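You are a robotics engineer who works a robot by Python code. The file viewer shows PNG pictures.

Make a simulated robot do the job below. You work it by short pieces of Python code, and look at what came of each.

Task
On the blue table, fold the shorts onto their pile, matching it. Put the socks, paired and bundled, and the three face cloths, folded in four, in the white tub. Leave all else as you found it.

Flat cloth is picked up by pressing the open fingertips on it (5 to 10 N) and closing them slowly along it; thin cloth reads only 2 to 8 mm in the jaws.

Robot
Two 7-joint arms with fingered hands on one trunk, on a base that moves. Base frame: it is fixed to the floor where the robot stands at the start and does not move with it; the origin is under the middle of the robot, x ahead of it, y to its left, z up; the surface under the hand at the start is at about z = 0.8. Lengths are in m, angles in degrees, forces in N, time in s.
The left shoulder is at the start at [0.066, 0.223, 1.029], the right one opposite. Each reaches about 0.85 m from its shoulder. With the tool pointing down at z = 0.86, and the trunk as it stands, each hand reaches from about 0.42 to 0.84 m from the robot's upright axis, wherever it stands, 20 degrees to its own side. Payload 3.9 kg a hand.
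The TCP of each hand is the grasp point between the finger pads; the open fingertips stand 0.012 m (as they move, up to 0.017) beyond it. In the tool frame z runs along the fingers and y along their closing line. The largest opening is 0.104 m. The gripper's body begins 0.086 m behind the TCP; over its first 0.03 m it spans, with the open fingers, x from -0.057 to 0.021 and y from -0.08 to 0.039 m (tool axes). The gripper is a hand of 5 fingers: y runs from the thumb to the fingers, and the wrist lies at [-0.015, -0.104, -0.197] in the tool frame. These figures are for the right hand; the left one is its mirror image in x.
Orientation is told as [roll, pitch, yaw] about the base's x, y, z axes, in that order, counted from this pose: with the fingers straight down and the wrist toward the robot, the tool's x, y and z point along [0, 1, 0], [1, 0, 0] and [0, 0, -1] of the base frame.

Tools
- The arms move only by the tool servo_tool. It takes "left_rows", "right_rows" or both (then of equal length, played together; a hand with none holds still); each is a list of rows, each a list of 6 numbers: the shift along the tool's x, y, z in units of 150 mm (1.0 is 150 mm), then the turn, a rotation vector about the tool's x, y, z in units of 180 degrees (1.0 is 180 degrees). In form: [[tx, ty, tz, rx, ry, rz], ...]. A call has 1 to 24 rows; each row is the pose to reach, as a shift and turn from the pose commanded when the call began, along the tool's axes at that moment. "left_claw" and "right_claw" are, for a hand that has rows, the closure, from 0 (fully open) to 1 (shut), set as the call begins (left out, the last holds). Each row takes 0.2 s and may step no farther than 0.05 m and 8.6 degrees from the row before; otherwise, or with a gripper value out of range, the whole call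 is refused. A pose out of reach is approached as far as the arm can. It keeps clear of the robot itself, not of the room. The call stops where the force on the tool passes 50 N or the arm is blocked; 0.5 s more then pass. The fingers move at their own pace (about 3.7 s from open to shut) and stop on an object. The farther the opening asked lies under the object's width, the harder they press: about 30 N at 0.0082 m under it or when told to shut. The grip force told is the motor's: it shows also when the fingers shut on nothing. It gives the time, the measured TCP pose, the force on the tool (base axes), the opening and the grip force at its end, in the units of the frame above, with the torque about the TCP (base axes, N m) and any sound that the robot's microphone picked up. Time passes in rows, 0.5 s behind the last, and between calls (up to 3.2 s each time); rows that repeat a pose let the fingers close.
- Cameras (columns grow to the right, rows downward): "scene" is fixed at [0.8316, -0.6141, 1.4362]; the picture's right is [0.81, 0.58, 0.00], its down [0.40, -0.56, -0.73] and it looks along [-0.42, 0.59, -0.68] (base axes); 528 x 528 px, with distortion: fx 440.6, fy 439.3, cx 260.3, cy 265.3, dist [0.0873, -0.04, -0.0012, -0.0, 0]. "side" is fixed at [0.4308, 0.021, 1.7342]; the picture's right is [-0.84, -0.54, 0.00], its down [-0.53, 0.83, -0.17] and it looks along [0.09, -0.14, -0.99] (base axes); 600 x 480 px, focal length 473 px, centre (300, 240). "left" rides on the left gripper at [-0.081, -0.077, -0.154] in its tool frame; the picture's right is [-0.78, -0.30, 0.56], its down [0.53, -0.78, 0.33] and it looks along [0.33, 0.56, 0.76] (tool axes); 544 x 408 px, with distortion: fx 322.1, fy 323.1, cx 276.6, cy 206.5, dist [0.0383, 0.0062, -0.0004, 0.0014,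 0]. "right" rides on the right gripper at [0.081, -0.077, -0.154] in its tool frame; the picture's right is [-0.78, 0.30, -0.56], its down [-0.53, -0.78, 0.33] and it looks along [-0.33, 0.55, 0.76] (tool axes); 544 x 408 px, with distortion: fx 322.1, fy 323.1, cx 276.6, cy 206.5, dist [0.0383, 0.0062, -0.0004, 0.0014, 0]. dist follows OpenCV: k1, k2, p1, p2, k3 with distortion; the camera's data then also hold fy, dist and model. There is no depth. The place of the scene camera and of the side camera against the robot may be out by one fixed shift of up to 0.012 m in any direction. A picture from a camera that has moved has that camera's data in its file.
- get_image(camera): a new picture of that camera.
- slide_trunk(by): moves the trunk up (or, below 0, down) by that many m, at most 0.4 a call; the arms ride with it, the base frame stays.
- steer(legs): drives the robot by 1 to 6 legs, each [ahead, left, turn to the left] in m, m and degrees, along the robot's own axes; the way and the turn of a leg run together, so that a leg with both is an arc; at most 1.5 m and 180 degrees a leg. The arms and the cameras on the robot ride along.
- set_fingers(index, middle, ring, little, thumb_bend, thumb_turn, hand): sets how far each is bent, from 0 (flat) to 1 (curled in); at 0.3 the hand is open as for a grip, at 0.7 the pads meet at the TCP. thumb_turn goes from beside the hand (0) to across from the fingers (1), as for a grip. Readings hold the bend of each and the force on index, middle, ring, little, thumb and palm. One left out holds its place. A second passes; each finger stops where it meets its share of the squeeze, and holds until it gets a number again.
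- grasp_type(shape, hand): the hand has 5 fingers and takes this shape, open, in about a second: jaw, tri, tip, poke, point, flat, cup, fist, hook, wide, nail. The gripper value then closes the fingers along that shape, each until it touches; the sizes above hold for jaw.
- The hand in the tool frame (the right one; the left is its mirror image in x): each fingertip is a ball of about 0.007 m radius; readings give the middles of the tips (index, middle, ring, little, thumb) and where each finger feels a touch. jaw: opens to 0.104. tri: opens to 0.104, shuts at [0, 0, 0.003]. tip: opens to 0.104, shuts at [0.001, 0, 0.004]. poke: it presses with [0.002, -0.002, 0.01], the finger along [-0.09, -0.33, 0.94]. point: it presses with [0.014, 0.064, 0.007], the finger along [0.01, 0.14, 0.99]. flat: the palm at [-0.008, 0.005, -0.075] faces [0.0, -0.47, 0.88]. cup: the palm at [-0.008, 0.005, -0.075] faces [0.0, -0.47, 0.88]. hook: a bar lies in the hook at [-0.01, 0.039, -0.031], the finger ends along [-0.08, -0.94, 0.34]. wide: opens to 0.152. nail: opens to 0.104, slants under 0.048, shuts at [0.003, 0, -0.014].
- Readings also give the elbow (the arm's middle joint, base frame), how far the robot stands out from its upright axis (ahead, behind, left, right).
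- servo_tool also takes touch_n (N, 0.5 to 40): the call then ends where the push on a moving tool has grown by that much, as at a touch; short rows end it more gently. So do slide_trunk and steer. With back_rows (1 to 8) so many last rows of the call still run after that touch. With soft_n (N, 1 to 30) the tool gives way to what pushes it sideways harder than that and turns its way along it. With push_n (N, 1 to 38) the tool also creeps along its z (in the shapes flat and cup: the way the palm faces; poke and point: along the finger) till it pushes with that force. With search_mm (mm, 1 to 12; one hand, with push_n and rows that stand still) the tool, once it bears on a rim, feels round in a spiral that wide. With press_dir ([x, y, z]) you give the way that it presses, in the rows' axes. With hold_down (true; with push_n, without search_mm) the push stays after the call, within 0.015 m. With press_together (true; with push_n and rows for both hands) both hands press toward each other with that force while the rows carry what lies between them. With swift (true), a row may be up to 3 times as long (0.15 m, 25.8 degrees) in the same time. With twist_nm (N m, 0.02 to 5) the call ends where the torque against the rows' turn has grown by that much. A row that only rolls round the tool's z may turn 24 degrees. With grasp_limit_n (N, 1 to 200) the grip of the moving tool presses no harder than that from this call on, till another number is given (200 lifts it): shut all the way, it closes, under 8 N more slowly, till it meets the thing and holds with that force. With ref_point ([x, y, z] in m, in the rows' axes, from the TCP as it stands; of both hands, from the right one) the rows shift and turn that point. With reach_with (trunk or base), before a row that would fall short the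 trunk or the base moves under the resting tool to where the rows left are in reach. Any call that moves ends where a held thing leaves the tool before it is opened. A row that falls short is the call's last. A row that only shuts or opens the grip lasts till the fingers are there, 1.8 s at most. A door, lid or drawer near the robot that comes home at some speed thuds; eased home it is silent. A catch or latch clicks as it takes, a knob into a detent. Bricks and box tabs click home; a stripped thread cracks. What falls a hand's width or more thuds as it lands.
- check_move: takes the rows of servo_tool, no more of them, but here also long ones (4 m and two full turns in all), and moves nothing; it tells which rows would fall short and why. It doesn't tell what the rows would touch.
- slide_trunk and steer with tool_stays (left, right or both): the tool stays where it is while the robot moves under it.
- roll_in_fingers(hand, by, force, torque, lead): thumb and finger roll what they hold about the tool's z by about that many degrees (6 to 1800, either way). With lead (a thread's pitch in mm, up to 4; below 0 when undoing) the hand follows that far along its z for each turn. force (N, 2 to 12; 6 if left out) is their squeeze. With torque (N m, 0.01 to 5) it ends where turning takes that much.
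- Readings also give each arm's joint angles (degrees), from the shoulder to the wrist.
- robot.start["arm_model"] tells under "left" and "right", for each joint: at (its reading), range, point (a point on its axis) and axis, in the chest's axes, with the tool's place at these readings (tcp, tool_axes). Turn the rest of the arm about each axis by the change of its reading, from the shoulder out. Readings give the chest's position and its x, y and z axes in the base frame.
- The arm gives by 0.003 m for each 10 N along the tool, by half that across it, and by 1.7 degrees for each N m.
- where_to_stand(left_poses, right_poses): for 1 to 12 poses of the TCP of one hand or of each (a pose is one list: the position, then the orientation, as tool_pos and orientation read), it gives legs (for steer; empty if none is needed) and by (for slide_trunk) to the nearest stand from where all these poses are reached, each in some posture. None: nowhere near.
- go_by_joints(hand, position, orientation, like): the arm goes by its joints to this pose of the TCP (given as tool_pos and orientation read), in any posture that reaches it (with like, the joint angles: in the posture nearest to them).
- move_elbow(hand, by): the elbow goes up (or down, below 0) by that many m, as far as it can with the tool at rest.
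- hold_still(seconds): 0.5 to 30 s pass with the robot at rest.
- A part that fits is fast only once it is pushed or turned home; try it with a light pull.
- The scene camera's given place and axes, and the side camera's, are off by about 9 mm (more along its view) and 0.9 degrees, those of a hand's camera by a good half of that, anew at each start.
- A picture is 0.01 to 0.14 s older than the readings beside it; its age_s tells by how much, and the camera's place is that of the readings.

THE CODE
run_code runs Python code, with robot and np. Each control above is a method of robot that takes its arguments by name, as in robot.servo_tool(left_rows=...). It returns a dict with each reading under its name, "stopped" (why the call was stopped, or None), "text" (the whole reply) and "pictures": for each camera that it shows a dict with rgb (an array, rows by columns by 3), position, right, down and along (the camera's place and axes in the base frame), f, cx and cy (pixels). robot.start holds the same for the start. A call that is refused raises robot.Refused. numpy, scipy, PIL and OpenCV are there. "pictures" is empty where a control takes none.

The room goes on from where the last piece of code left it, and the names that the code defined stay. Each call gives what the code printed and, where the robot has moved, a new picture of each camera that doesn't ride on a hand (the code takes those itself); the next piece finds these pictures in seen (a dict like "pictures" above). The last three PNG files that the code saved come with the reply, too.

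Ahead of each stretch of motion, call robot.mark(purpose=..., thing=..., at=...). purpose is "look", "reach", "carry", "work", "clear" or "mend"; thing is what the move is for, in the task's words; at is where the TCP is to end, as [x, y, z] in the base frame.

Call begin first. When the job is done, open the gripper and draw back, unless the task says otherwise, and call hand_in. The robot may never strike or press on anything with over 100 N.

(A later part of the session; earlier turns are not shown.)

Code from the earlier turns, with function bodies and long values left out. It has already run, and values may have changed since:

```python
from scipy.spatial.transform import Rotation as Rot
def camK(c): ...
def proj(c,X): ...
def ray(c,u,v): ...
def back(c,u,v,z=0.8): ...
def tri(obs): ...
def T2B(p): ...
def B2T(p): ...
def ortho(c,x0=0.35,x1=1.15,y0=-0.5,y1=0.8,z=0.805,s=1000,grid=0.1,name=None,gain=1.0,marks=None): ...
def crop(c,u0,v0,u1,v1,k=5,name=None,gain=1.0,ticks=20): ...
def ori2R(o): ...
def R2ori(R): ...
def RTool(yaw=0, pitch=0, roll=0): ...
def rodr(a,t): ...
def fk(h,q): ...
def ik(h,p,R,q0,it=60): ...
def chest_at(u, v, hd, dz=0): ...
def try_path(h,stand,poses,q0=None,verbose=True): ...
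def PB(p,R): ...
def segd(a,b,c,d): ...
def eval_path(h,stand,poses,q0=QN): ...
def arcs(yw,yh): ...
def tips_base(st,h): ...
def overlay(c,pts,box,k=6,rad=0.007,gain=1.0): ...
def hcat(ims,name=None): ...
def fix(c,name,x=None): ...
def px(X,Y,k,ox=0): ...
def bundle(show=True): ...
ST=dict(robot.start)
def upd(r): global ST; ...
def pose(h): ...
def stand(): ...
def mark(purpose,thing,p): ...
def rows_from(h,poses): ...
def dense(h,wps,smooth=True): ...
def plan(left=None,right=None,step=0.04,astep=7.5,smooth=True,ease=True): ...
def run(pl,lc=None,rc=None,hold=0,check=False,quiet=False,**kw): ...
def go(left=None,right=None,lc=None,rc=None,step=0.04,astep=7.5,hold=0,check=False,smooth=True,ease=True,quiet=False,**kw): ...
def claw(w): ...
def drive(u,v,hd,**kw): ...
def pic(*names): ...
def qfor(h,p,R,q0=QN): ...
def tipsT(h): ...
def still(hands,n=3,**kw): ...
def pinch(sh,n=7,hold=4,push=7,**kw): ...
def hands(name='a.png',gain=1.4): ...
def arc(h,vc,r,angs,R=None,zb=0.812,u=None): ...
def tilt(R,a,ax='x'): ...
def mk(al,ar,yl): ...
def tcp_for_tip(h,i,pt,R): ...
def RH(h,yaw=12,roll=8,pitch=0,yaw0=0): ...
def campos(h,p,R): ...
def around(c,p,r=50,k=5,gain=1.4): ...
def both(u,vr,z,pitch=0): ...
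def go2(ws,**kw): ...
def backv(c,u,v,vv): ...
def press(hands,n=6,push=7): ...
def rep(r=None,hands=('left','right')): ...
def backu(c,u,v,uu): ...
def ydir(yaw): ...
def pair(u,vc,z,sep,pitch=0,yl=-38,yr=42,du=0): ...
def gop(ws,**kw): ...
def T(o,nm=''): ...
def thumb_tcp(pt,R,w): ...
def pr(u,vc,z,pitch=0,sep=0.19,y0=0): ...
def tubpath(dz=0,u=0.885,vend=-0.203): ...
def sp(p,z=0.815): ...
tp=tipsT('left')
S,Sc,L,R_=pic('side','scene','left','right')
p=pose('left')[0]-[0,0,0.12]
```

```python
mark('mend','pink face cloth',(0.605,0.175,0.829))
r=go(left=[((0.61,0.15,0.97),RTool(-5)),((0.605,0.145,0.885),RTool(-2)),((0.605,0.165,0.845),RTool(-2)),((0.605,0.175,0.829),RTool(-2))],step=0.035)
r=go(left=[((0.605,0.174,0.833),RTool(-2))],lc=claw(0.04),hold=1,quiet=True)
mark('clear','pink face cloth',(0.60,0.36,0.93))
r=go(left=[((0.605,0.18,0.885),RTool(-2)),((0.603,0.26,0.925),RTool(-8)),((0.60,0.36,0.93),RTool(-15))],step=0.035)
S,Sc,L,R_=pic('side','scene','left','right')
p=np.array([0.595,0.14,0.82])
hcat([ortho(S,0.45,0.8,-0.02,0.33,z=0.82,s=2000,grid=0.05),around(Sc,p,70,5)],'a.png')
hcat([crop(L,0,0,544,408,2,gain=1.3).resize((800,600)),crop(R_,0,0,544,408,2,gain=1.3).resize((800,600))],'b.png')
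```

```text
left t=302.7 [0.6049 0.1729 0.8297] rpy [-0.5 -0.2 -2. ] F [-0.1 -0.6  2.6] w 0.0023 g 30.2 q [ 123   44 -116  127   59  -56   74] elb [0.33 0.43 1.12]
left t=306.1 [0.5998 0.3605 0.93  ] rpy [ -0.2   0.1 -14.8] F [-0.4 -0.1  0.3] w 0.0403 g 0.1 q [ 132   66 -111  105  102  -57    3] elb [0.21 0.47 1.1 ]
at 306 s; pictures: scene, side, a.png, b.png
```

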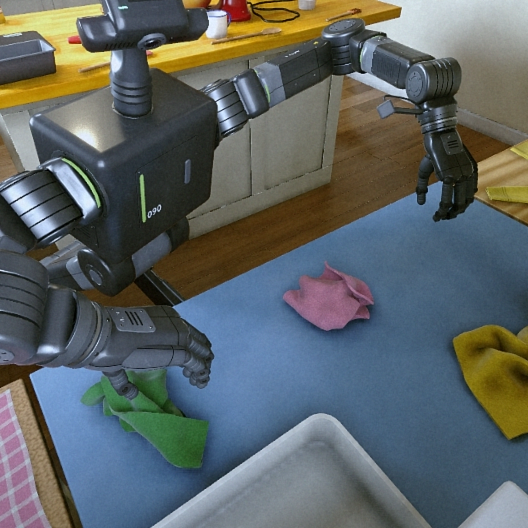

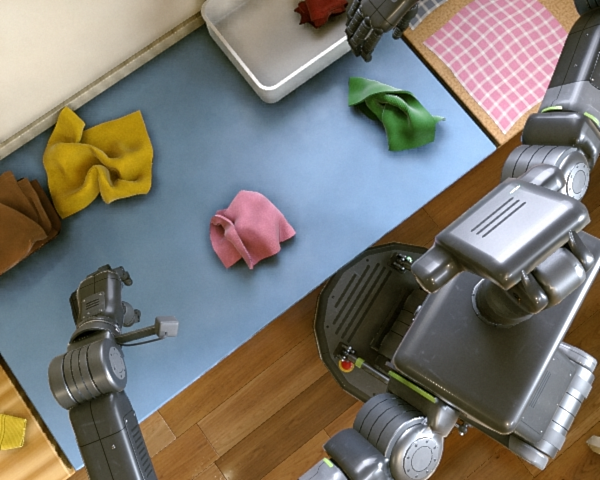

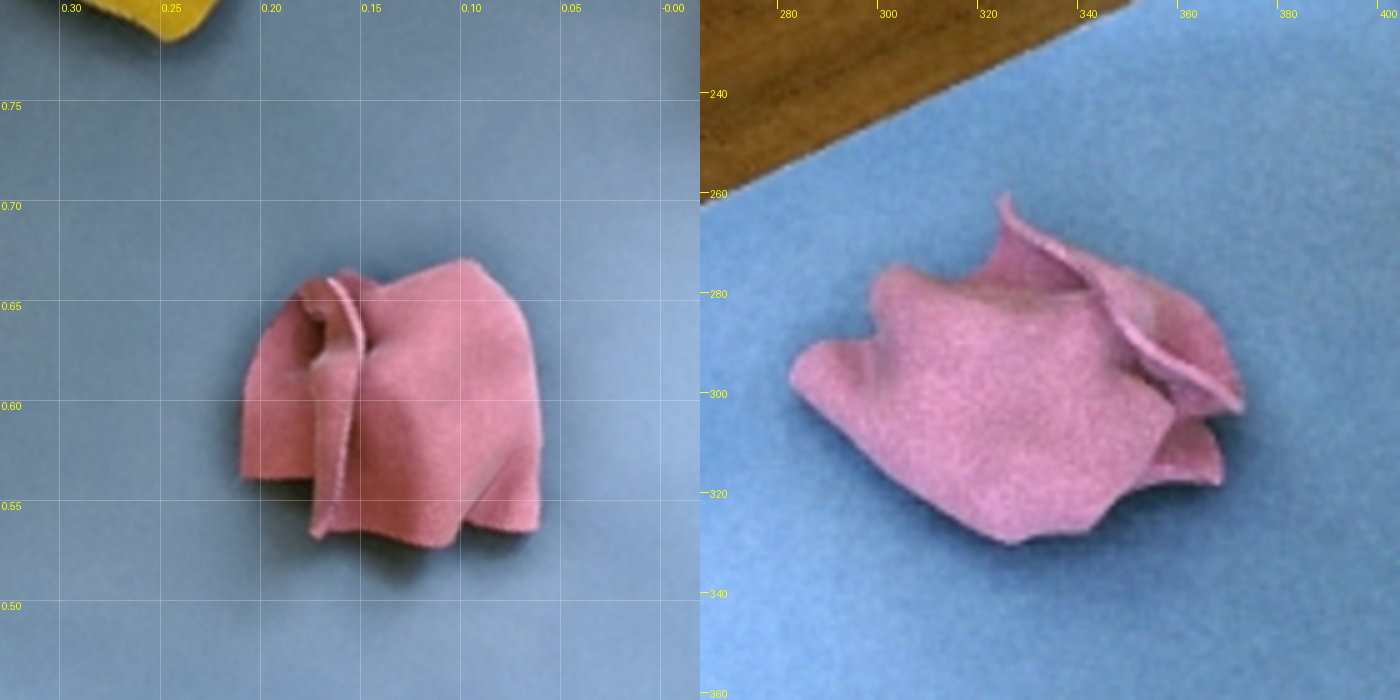

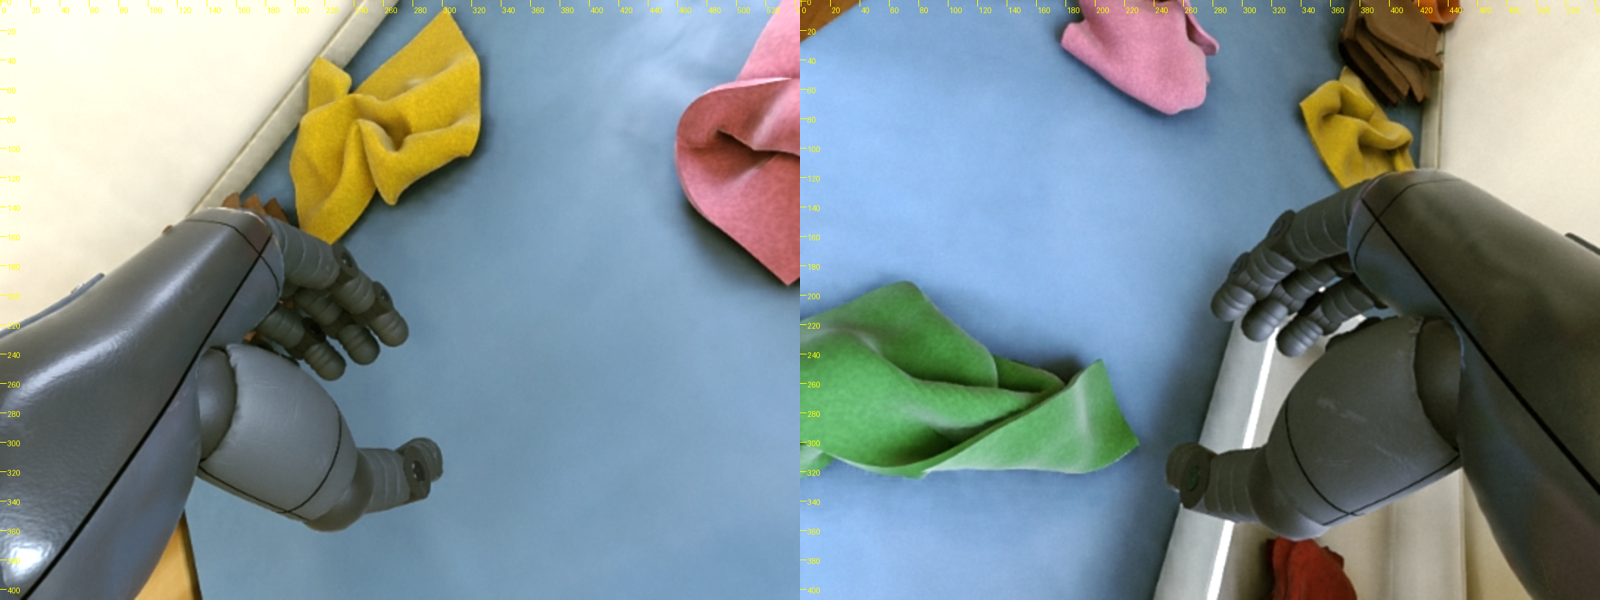

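```python
T([(Sc,325,260.5),(S,*sp((0.531,0.171),0.82))],'c3')
T([(L,535,193),(S,*sp((0.561,0.209),0.82))],'c4')
T([(Sc,373,303),(R_,285,33),(S,*sp((0.66,0.168),0.82))],'spine top')
T([(Sc,369,318),(S,*sp((0.665,0.157),0.82))],'spine bottom')
T([(Sc,283,297),(R_,178,30),(S,*sp((0.535,0.061),0.82))],'fold near')
T([(Sc,346,282),(S,*sp((0.59,0.151),0.82))],'wall mid')
hcat([around(S,p,45,8),around(Sc,p,50,7),crop(L,440,0,544,210,3,gain=1.4)],'a.png')
```

```text
c3 [0.528 0.171 0.838] [[0.2, -0.0], [0.2, 0.0]]
c4 [0.564 0.21  0.806] [[0.8, 0.4], [-0.2, -0.2]]
spine top [0.657 0.17  0.832] [[-1.3, -1.6], [0.6, 2.6], [-0.8, 0.3]]
spine bottom [0.669 0.157 0.806] [[0.1, -0.0], [0.1, 0.0]]
fold near [0.536 0.059 0.806] [[-0.1, 0.3], [0.8, -0.1], [0.3, 0.3]]
wall mid [0.592 0.157 0.837] [[-4.1, 0.0], [-3.9, -0.4]]
at 306 s; pictures: a.png
```

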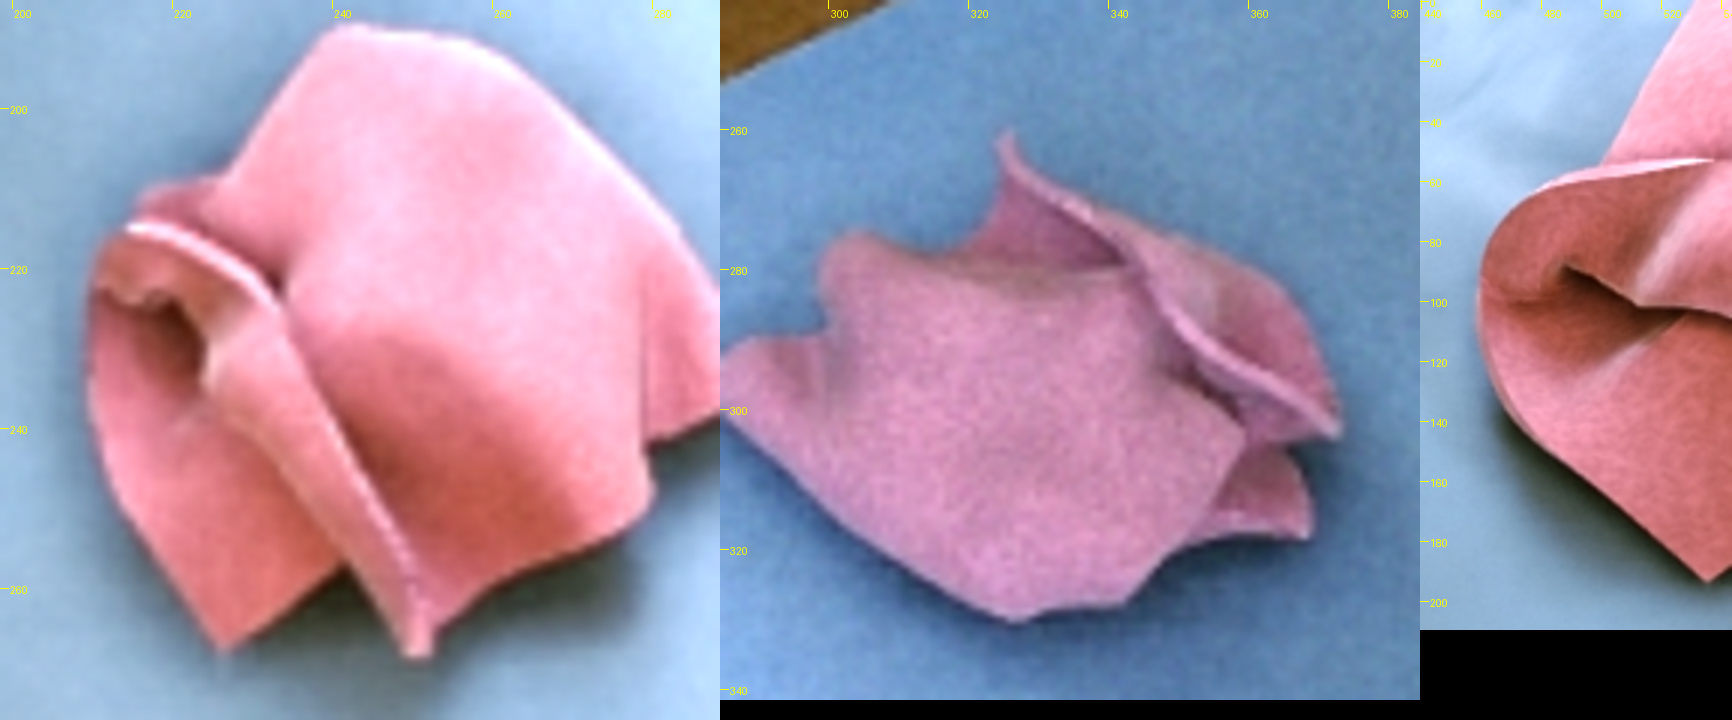

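```python
Rc=RTool(78)
W_=[((0.62,-0.03,0.96),RTool(84)),((0.556,0.14,0.90),Rc),((0.55,0.165,0.858),Rc)]
go(right=W_+[((0.549,0.166,0.827),Rc)],check=True)
mark('mend','pink face cloth',(0.549,0.166,0.827))
r=go(right=W_,rc=claw(0.042))
S,Sc,L,R_=pic('side','scene','left','right')
p=np.array([0.56,0.16,0.84])
hcat([around(Sc,p,50,7),crop(R_,130,130,410,408,2,gain=1.2).resize((700,700))],'a.png')
print(np.round(tipsT('right'),3))
```

```text
every row is in reach
right fingertips at the last pose, as now bent (base frame): [[0.584, 0.001, 0.824], [0.598, -0.008, 0.824], [0.612, -0.015, 0.828], [0.627, -0.023, 0.84], [0.555, -0.057, 0.825]]
right t=309.3 [0.5485 0.1663 0.8587] rpy [-0.2 -0.1 78.1] F [ 0.2 -0.   0.4] w 0.0407 g 0.0 q [ 130   10 -114  112   79  -36   55] elb [ 0.62 -0.21  1.18]
[[0.549 0.195 0.854]
 [0.565 0.191 0.854]
 [0.581 0.189 0.859]
 [0.597 0.187 0.871]
 [0.542 0.138 0.856]]
at 309 s; pictures: scene, side, a.png
```

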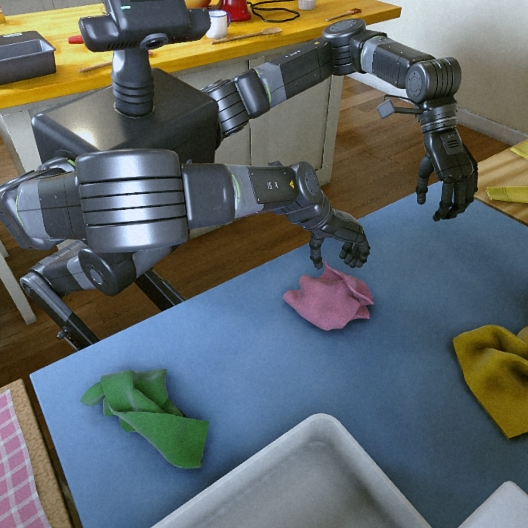

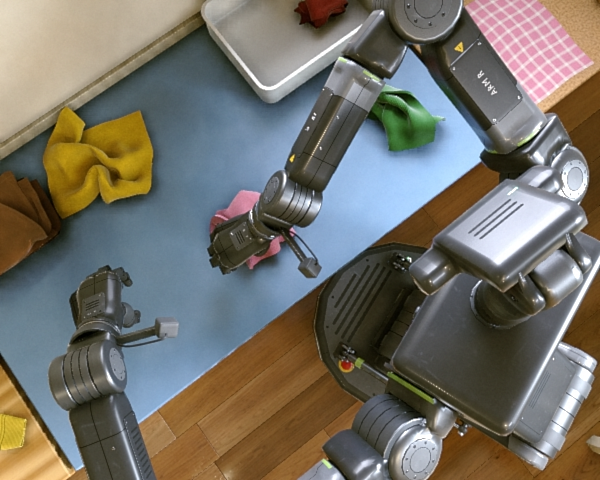

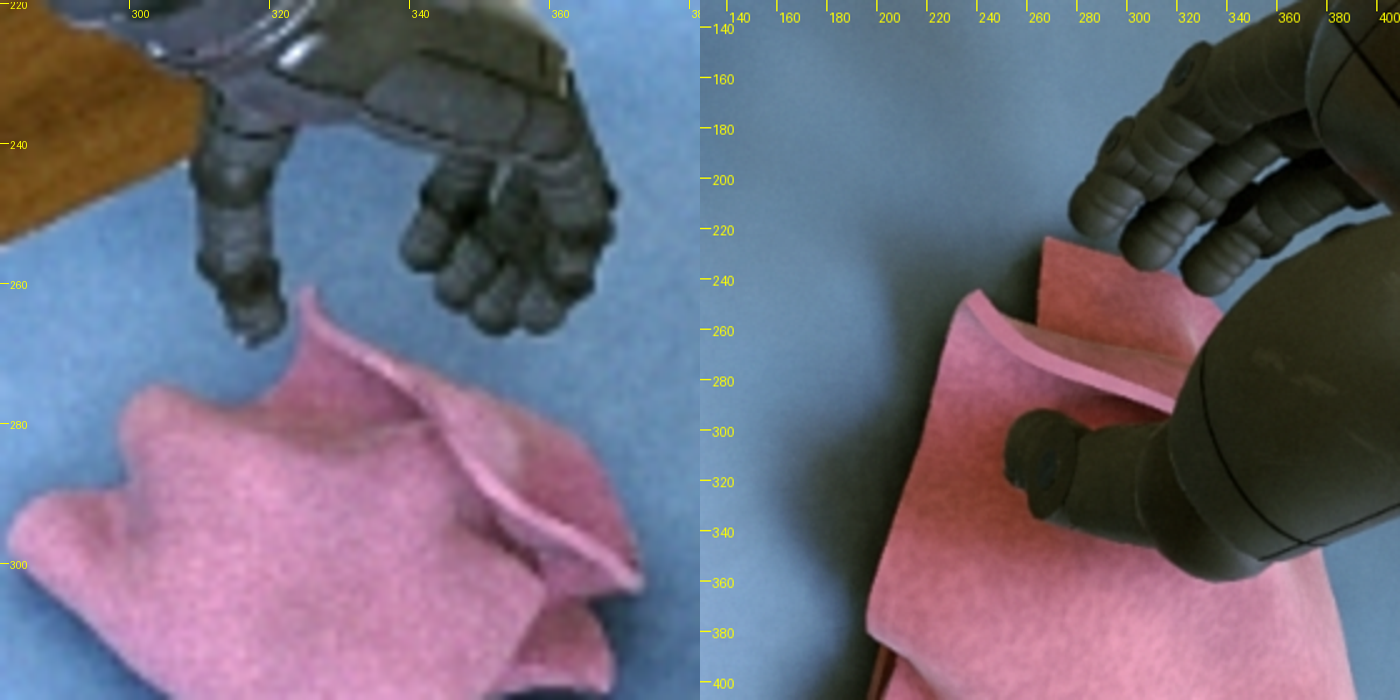

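```python
T([(Sc,325,260.5),(R_,240,246),(S,*sp((0.531,0.171),0.82))],'c3')
r=go(right=[((0.552,0.165,0.8265),Rc)],step=0.02)
pinch({'right':(0,0,0)},n=1,hold=1,push=0)
r=go(right=[((0.555,0.16,0.87),Rc),((0.565,0.14,0.92),Rc)],step=0.025)
S,Sc,L,R_=pic('side','scene','left','right')
p=np.array([0.58,0.15,0.86])
hcat([around(Sc,p,70,5),crop(R_,100,100,410,408,2,gain=1.2).resize((700,700))],'a.png')
crop(L,300,0,544,260,3,name='b.png',gain=1.3)
```

```text
c3 [0.529 0.171 0.839] [[0.6, -0.4], [-2.6, 1.6], [-0.2, -0.3]]
right t=310.8 [0.5531 0.1629 0.8264] rpy [ 0.5  0.2 78.1] F [0.5 0.5 0.3] w 0.0407 g 0.0 q [ 126   10 -116  112   73  -35   58] elb [ 0.63 -0.2   1.16]
right t=313.3 [0.5527 0.163  0.8264] rpy [ 0.5  0.2 78.1] F [ 0.8 -0.2  0.2] w 0.0 g 30.3 q [ 126   10 -116  112   73  -35   58] elb [ 0.63 -0.2   1.16]
right t=314.8 [0.5644 0.1397 0.9196] rpy [-0.1  0.1 78.1] F [-0.   0.4 -0.3] w 0.0 g 30.0 q [ 136   17 -110  113   94  -40   41] elb [ 0.61 -0.25  1.21]
at 315 s; pictures: scene, side, a.png, b.png
```

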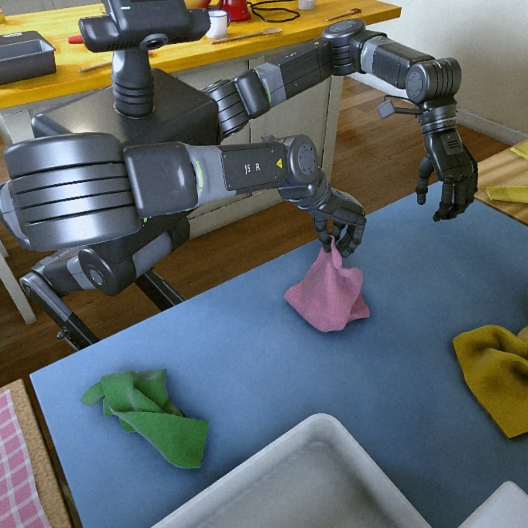

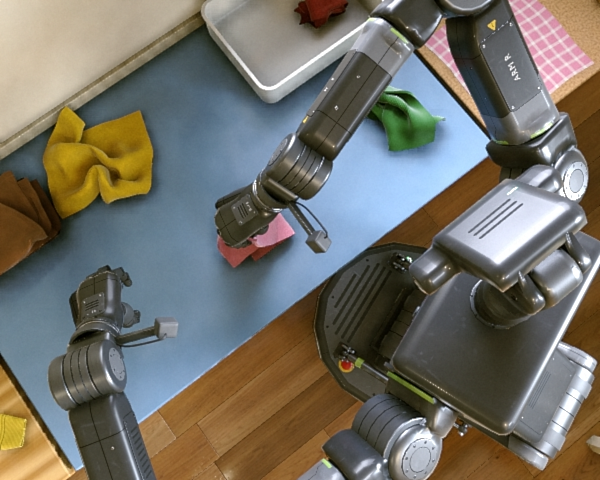

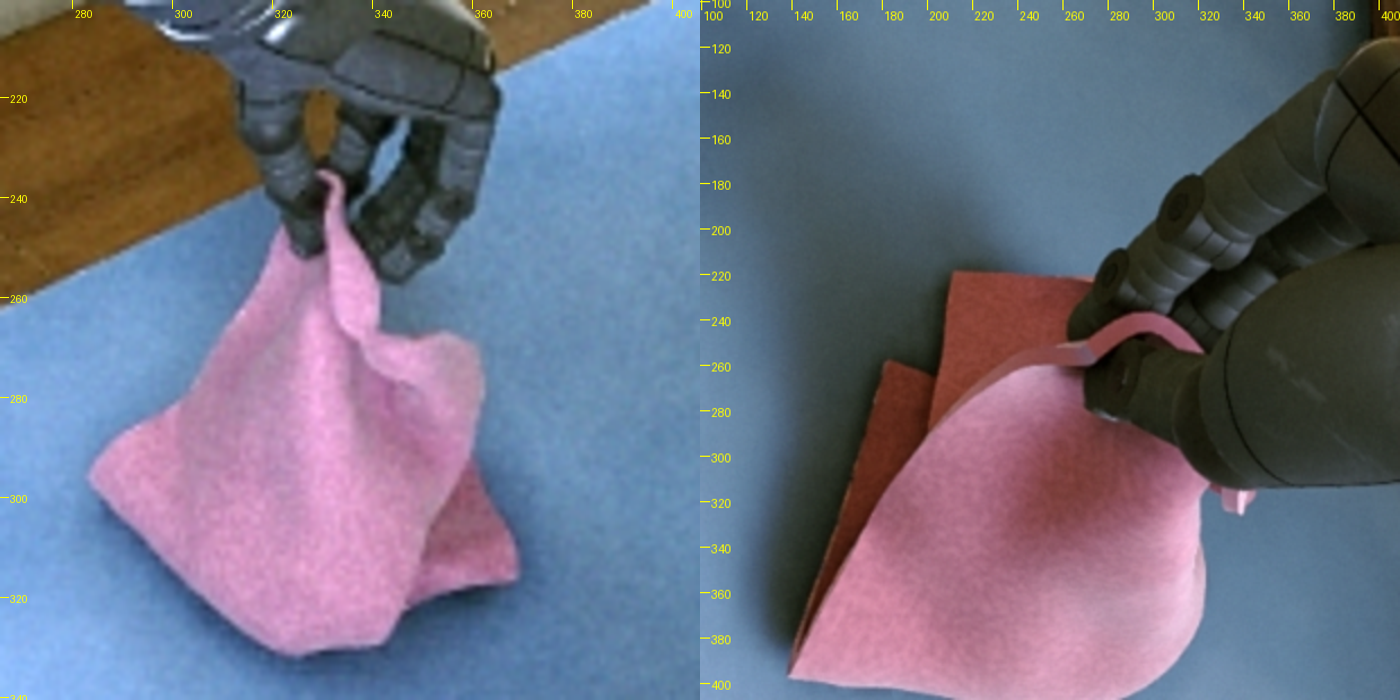

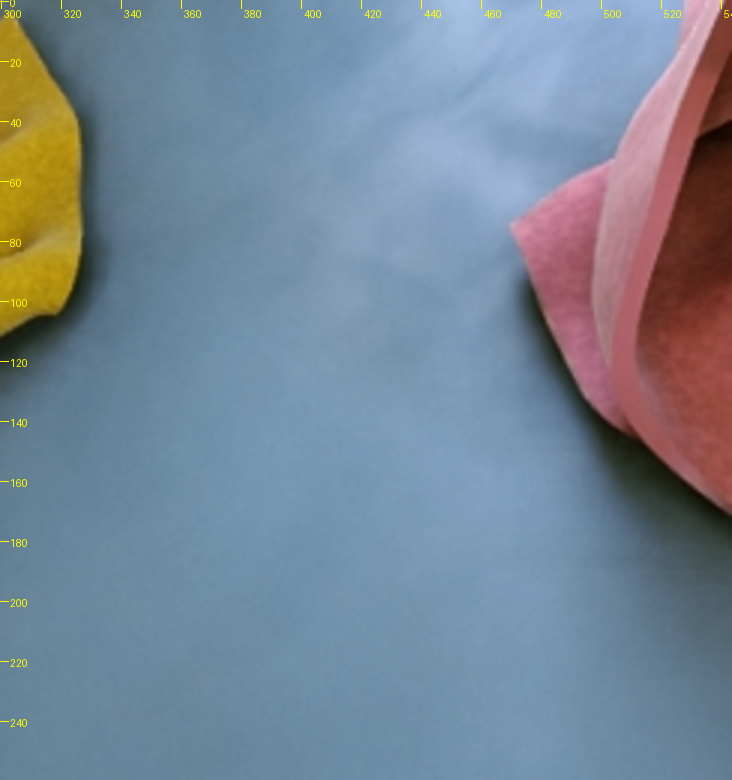

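```python
def RY(yaw,pitch=0,roll=0): return RTool(yaw,pitch,roll)
W_=[((0.59,0.11,1.0),RY(62,-8)),((0.64,0.06,1.10),RY(42,-20)),((0.68,0.04,1.165),RY(25,-30))]
go(right=W_,check=True)
mark('mend','pink face cloth',(0.68,0.04,1.165))
r=go(right=W_,step=0.035)
S,Sc,L,R_=pic('side','scene','left','right')
p=pose('right')[0]-[0,0,0.17]
hcat([around(Sc,p,110,4),around(S,p,110,4)],'a.png')
hcat([crop(L,0,0,544,408,2,gain=1.3).resize((800,600)),crop(R_,0,0,544,408,2,gain=1.3).resize((800,600))],'b.png')
```

```text
every row is in reach
right fingertips at the last pose, as now bent (base frame): [[0.658, -0.185, 1.165], [0.659, -0.204, 1.163], [0.655, -0.219, 1.165], [0.651, -0.236, 1.177], [0.649, -0.195, 1.16]]
right t=317.4 [0.6792 0.039  1.1659] rpy [  0.  -30.1  24.7] F [ 0.2  0.5 -0.1] w 0.0 g 29.5 q [152  32 -95 114  72 -79  82] elb [ 0.56 -0.35  1.25]
at 318 s; pictures: scene, side, a.png, b.png
```

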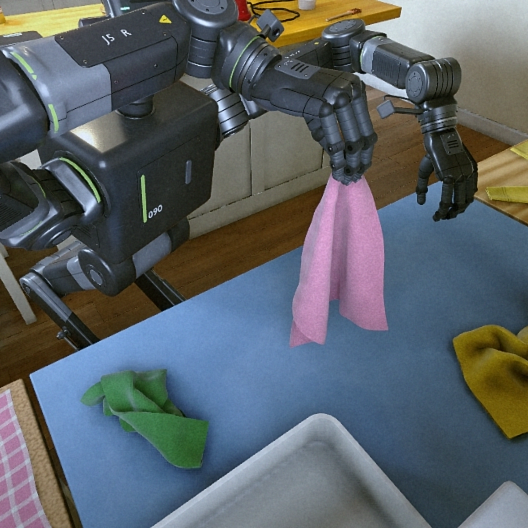

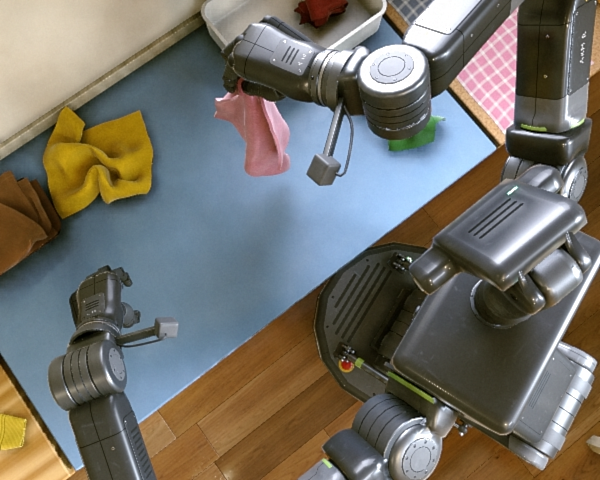

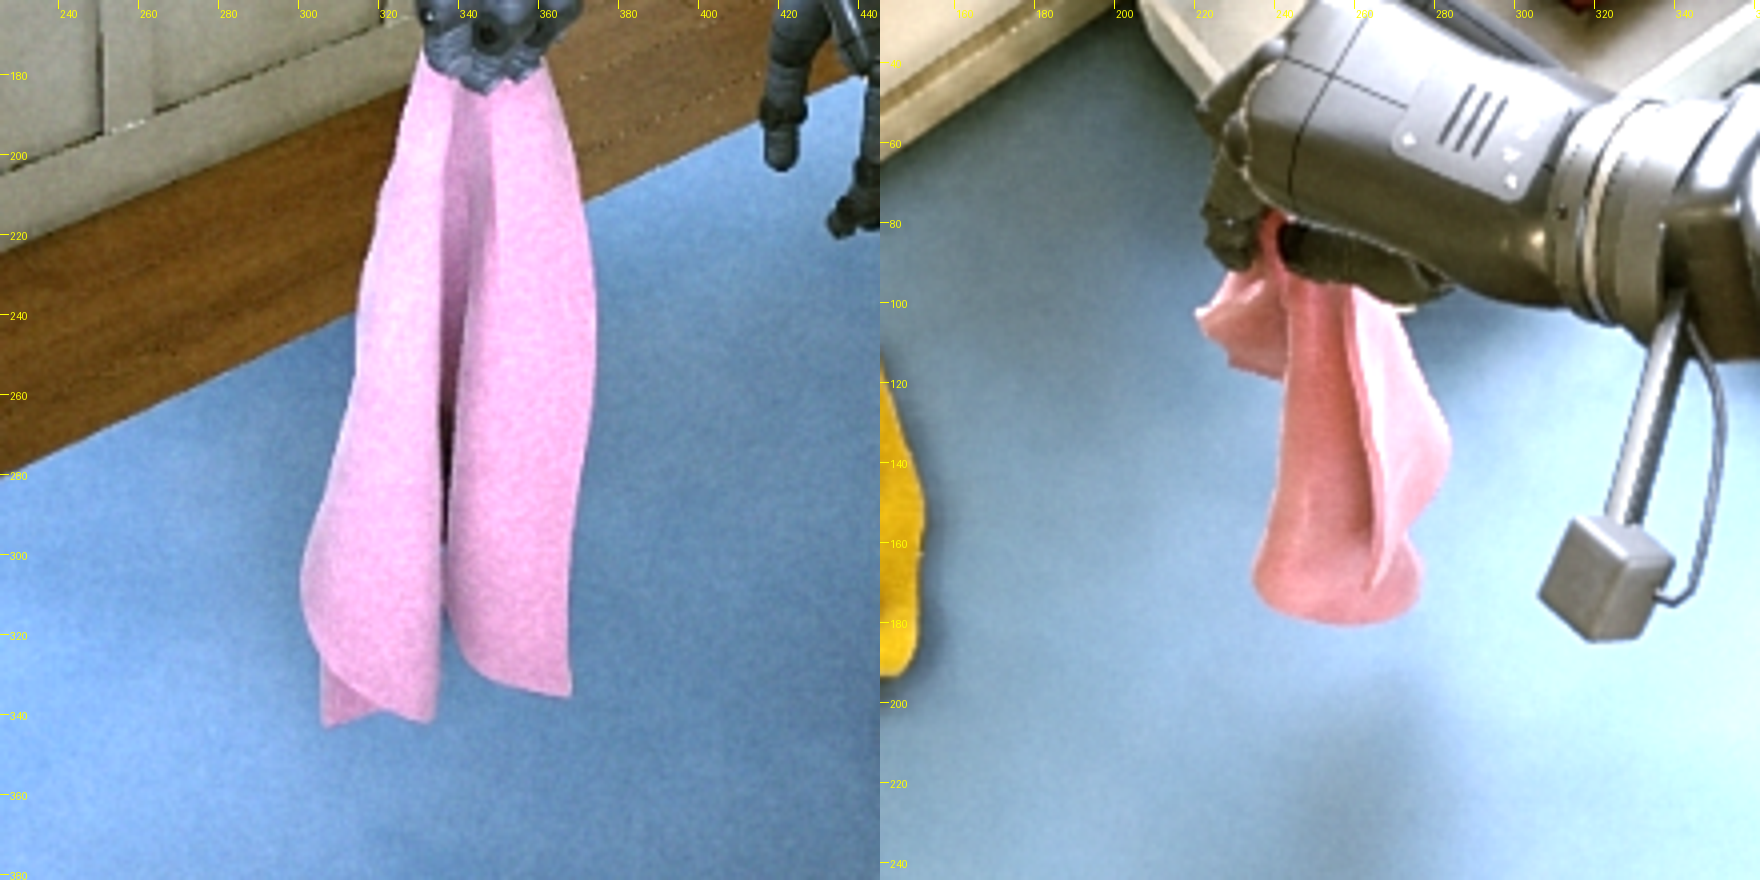

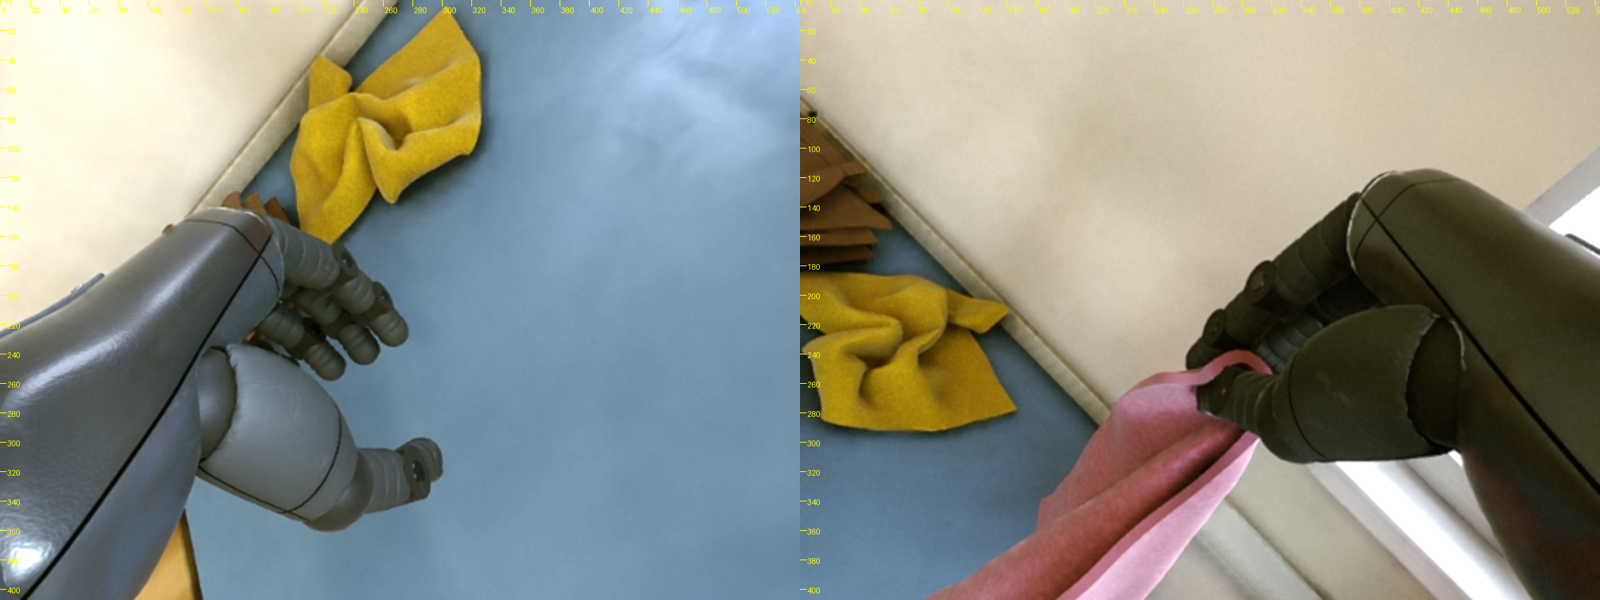

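```python
hcat([crop(S,200,80,290,190,8,gain=1.0),crop(R_,120,240,300,408,5,gain=1.5)],'a.png')
I=crop(Sc,280,160,400,360,4,name='b.png',gain=1.2)
T([(Sc,387.5,330.5),(S,228,115)],'c2 a')
print(I.size)
```

```text
c2 a [0.764 0.048 0.946] [[-8.3, -0.0], [-6.2, -1.3]]
(480, 800)
at 318 s; pictures: a.png, b.png
```

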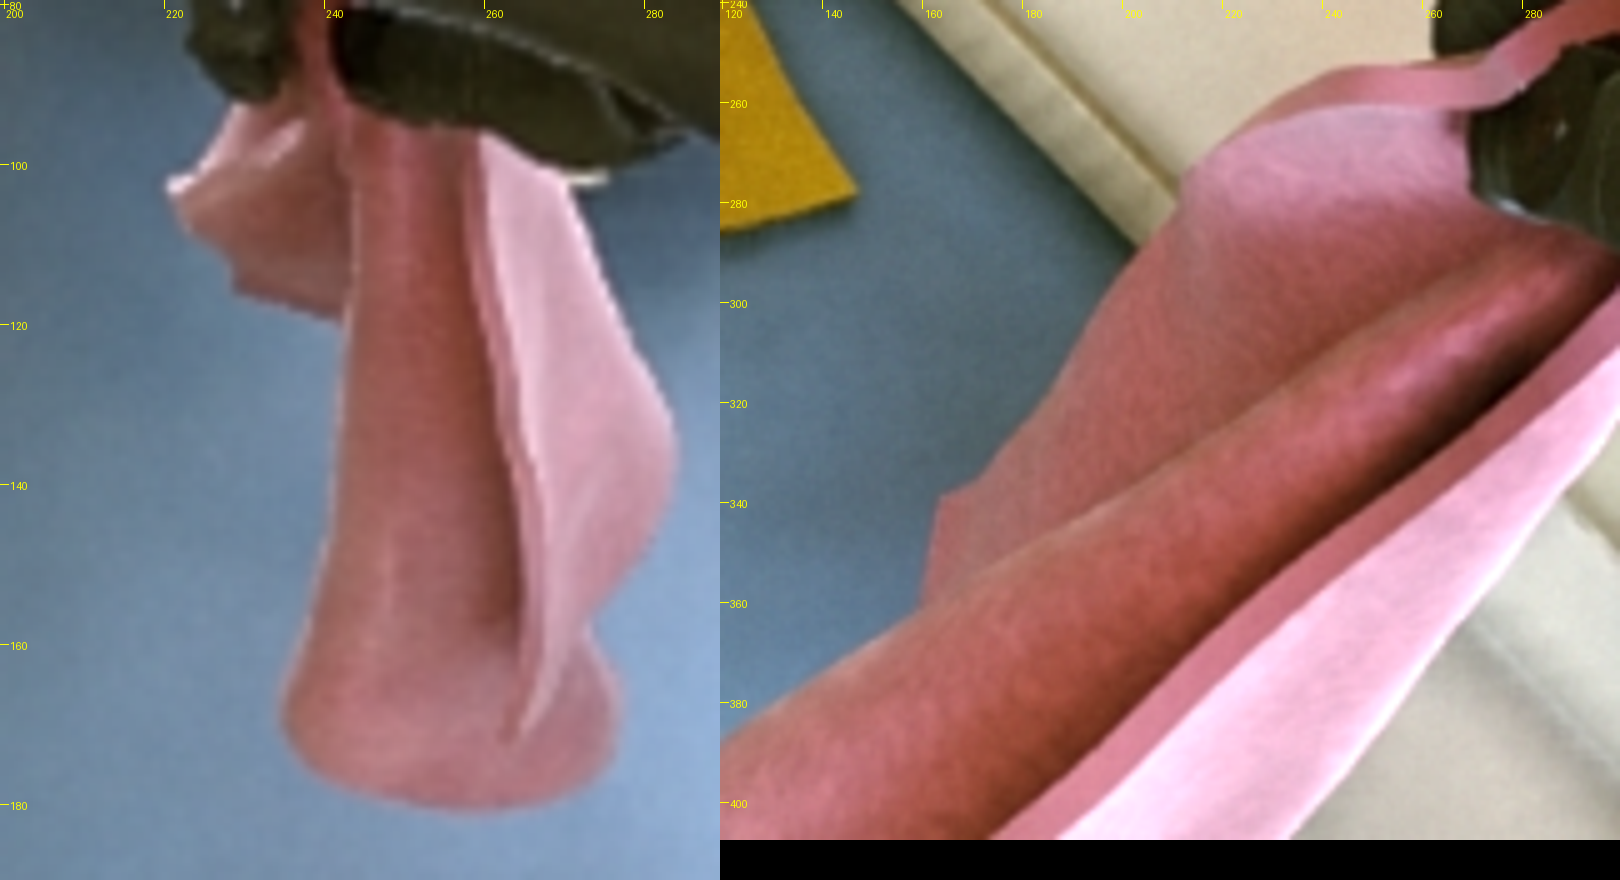

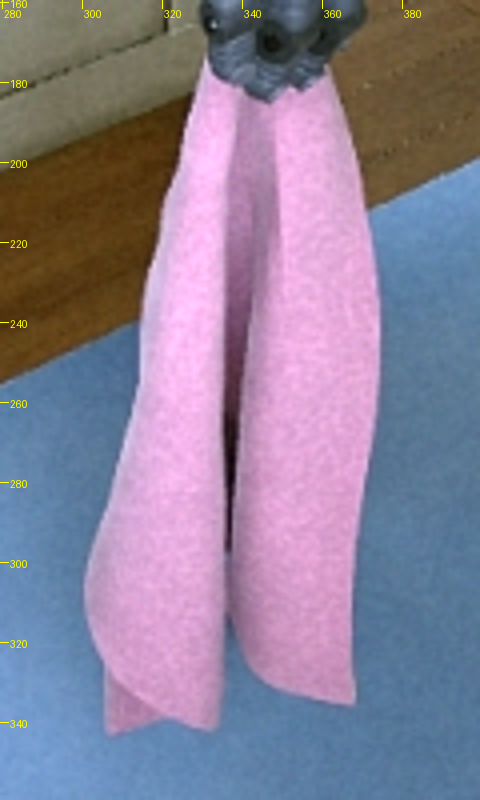

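```python
S,Sc,L,R_=pic('side','scene','left','right')
hcat([crop(S,200,70,300,190,7,gain=1.0),crop(Sc,270,160,410,360,4,gain=1.2),crop(R_,120,240,300,408,4,gain=1.5)],'a.png')
print([c.get('age_s') for c in (S,Sc,L,R_)])
```

```text
[0.096, 0.051, 0.044, 0.039]
at 322 s; pictures: a.png
```

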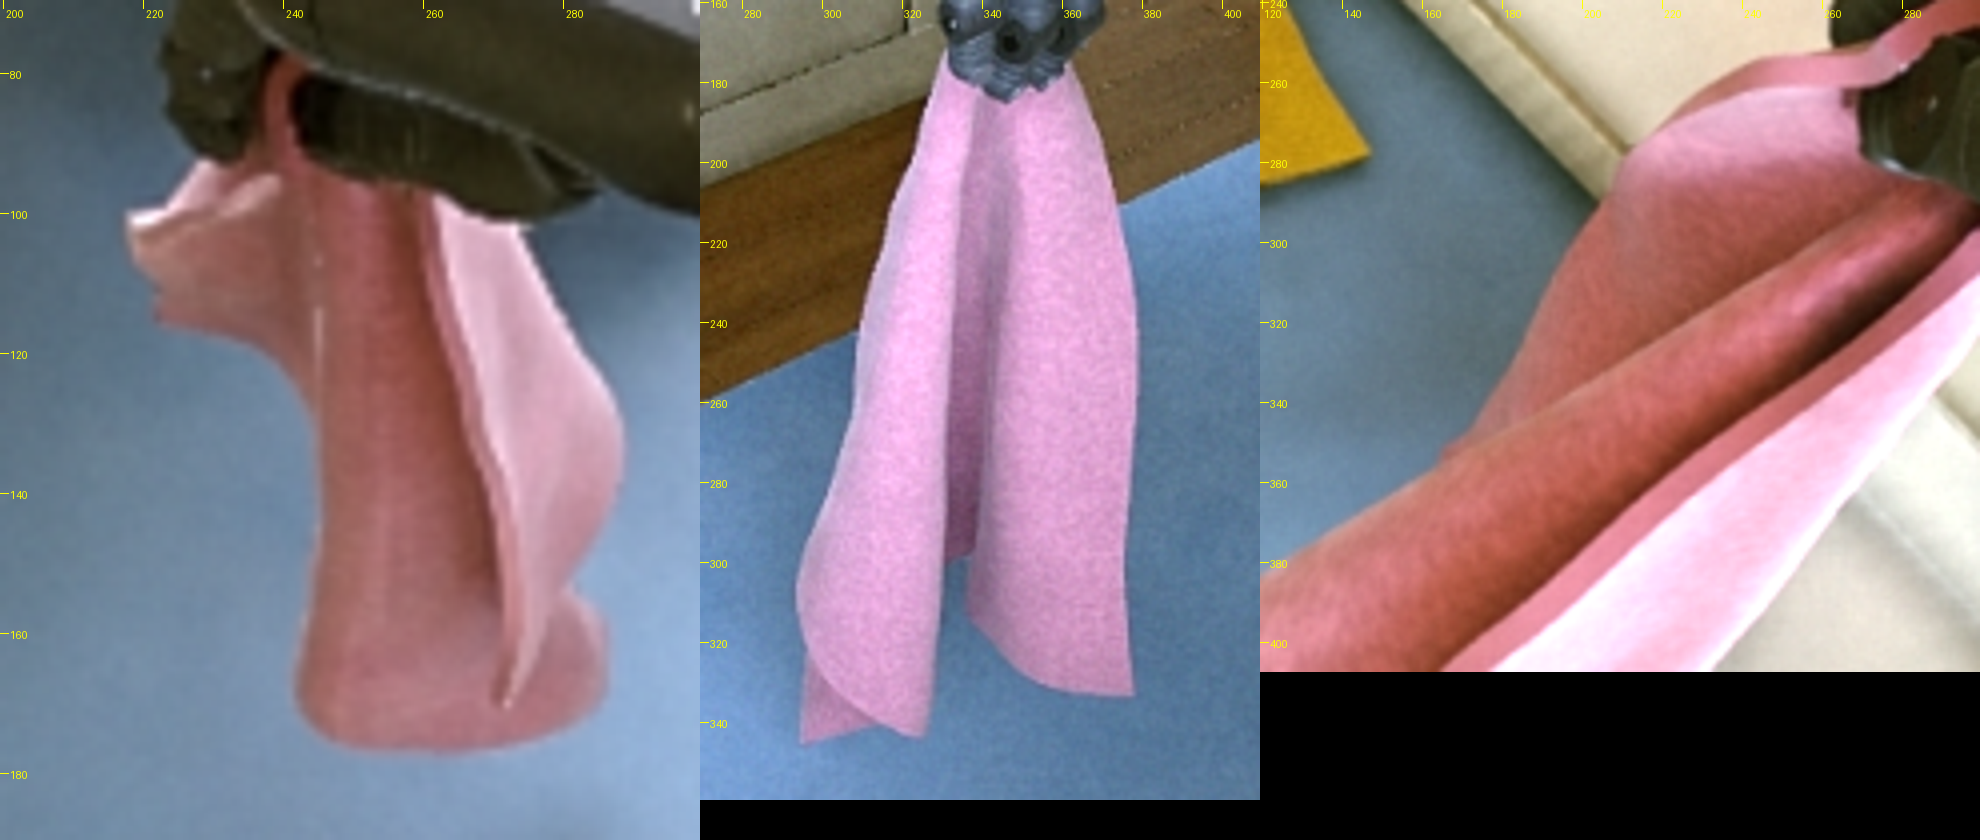

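```python
c2=T([(Sc,378,333),(S,222,115.5),(R_,165,351)],'c2')
def epi(cA,pa,cB,curve,nm=''):
    # find best match of pixel pa (cam A) along polyline curve (cam B)
    cur=np.array(curve,float);best=None
    for i in range(len(cur)-1):
        for t in np.linspace(0,1,21):
            q=cur[i]*(1-t)+cur[i+1]*t
            X_,e=tri([(cA,*pa),(cB,*q)]);er=np.abs(np.array(e,float)).sum()
            if best is None or er<best[0]:best=(er,B2T(X_),q)
    print(nm,np.round(best[1],3),'err %.1f'%best[0],np.round(best[2],1));return best[1]
low=[(222,115.5),(230,116.5),(238,120),(243,127),(245,135)]
for pa in [(366,332),(355,330),(345,323),(337,312)]: epi(Sc,pa,S,low,'low edge')
up=[(222,115.5),(222,111),(218.5,106),(218,100),(224,98),(228,93)]
for pa in [(376,305),(377,275),(379,245),(374,215)]: epi(Sc,pa,S,up,'side edge')
T([(Sc,295,345),(S,272,170)],'other corner?')
```

```text
c2 [0.764 0.049 0.94 ] [[0.8, -0.2], [0.1, -0.3], [-0.4, 1.1]]
low edge [0.752 0.037 0.938] err 0.2 [231.6 117.2]
low edge [0.737 0.031 0.932] err 0.0 [239.8 122.4]
low edge [0.716 0.035 0.923] err 1.4 [245. 135.]
low edge [0.705 0.034 0.939] err 8.7 [245. 135.]
side edge [0.758 0.035 1.002] err 0.0 [225.2  96.5]
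side edge [0.741 0.046 1.036] err 0.0 [222.5  98.5]
side edge [0.722 0.062 1.066] err 0.0 [218.4 104.5]
side edge [0.7   0.068 1.097] err 0.0 [220.2 108.5]
other corner? [0.656 0.01  0.823] [[8.1, 0.0], [6.8, 0.1]]
at 322 s; pictures: none, as the robot has not moved
```

```python
def Rz(a): return Rot.from_euler('z',a,degrees=True).as_matrix()
def RLside(yaw,roll): return Rz(yaw)@Rot.from_euler('x',-roll,degrees=True).as_matrix()@RTool(0)
print(np.round(RLside(0,70),2))
qR=np.array(ST['right_joint angles']);qL=np.array(ST['left_joint angles'])
st=(*stand(),0)
pR0=pose('right')[0];rel=c2-pR0
for rot in (45,55,70,80):
    for pR in [np.array([0.66,0.02,1.165]),np.array([0.68,0.04,1.165])]:
        m,_,qs=eval_path('right',st,[(pR,RY(25+rot*t,-30)) for t in (0,.5,1)],qR)
        c=pR+Rz(rot)@rel; yaw=40+rot-90
        out=[]
        for roll in (50,70,85):
            RLs=RLside(yaw,roll);g=c+Rz(yaw)@[0,-0.025,0.025]
            m2,_,q2=eval_path('left',st,[(pose('left')[0],RTool(-15)),((g+pose('left')[0])/2,RLside(yaw,roll/2)),(g-RLs[:,2]*0.08,RLs),(g,RLs),((0.66,0.18,1.09),RLside(-5,15))],qL)
            out.append((roll,round(float(m2)),None if q2 is None else np.round(q2[3]).astype(int).tolist()))
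        print(rot,pR,round(float(m)),np.round(c,3),out)
```

```text
[[ 0.    1.    0.  ]
 [ 0.34  0.   -0.94]
 [-0.94  0.   -0.34]]
45 [0.66  0.02  1.165] 25 [0.713 0.087 0.939] [(50, 36, [99, 37, -78, 98, 101, -43, 51]), (70, 36, [85, 38, -69, 97, 115, -35, 40]), (85, 26, [71, 35, -57, 95, 124, -34, 32])]
45 [0.68  0.04  1.165] 27 [0.733 0.107 0.939] [(50, 36, [98, 35, -76, 92, 104, -45, 44]), (70, 34, [83, 36, -65, 90, 118, -40, 34]), (85, 25, [70, 33, -53, 88, 125, -39, 28])]
55 [0.66  0.02  1.165] 25 [0.701 0.095 0.939] [(50, 33, [103, 41, -83, 107, 84, -39, 74]), (70, 35, [94, 45, -83, 107, 97, -20, 66]), (85, 31, [78, 44, -71, 106, 115, -14, 47])]
55 [0.68  0.04  1.165] 27 [0.721 0.115 0.939] [(50, 36, [102, 40, -81, 102, 90, -40, 66]), (70, 37, [90, 43, -77, 101, 106, -24, 54]), (85, 29, [74, 41, -63, 100, 119, -21, 40])]
70 [0.66  0.02  1.165] 25 [0.68  0.103 0.939] [(50, 25, [103, 43, -81, 119, 59, -49, 106]), (70, 22, [85, 48, -73, 121, 45, -33, 117]), (85, 23, [60, 42, -52, 120, 41, -26, 111])]
70 [0.68  0.04  1.165] 27 [0.7   0.123 0.939] [(50, 29, [103, 44, -82, 114, 63, -46, 100]), (70, 28, [88, 48, -76, 116, 51, -28, 111]), (85, 28, [63, 43, -53, 115, 50, -23, 104])]
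80 [0.66  0.02  1.165] 25 [0.665 0.105 0.939] [(50, 16, [102, 42, -80, 126, 49, -61, 122]), (70, 11, [81, 47, -69, 129, 29, -48, 132]), (85, 12, [58, 42, -53, 128, 16, -38, 134])]
80 [0.68  0.04  1.165] 27 [0.685 0.125 0.939] [(50, 21, [102, 43, -80, 121, 51, -57, 117]), (70, 16, [82, 48, -70, 124, 32, -43, 129]), (85, 17, [59, 43, -52, 124, 21, -34, 130])]
at 322 s; pictures: none, as the robot has not moved
```

```python
pR=np.array([0.67,0.03,1.165]);c=pR+Rz(55)@rel
RLs=RLside(5,70);g=c+Rz(5)@[0,-0.025,0.025];pre=g-RLs[:,2]*0.11
Wl=[((0.655,0.30,0.975),RLside(-5,35)),(pre,RLs)];Wr=[((pR+pR0)/2,RY(52,-30)),(pR,RY(80,-30))]
go(left=Wl,right=Wr,check=True,astep=5)
mark('mend','pink face cloth',g)
r=go(left=Wl,right=Wr,lc=claw(0.065),astep=5,hold=3)
print(np.round(c,3),np.round(g,3))
```

```text
every row is in reach
left fingertips at the last pose, as now bent (base frame): [[0.749, -0.08, 1.006], [0.75, -0.074, 0.99], [0.753, -0.065, 0.976], [0.759, -0.05, 0.967], [0.696, -0.063, 1.001]]
right fingertips at the last pose, as now bent (base frame): [[0.637, -0.19, 1.163], [0.653, -0.199, 1.162], [0.664, -0.211, 1.164], [0.676, -0.223, 1.176], [0.641, -0.201, 1.159]]
left t=326.3 [0.7043 0.1811 1.0023] rpy [-69.6   0.1   4.8] F [-0.1 -0.   0.8] w 0.065 g 0.0 q [104  54 -88  96 141 -30  26] elb [0.3  0.46 1.04]
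right t=326.3 [0.6695 0.0297 1.1645] rpy [  0.1 -30.1  79.9] F [ 0.3  0.3 -0.3] w 0.0 g 29.8 q [129  50 -78 104 114 -50   4] elb [ 0.6  -0.42  1.14]
[0.711 0.105 0.939] [0.713 0.08  0.964]
at 326 s; pictures: scene, side
```

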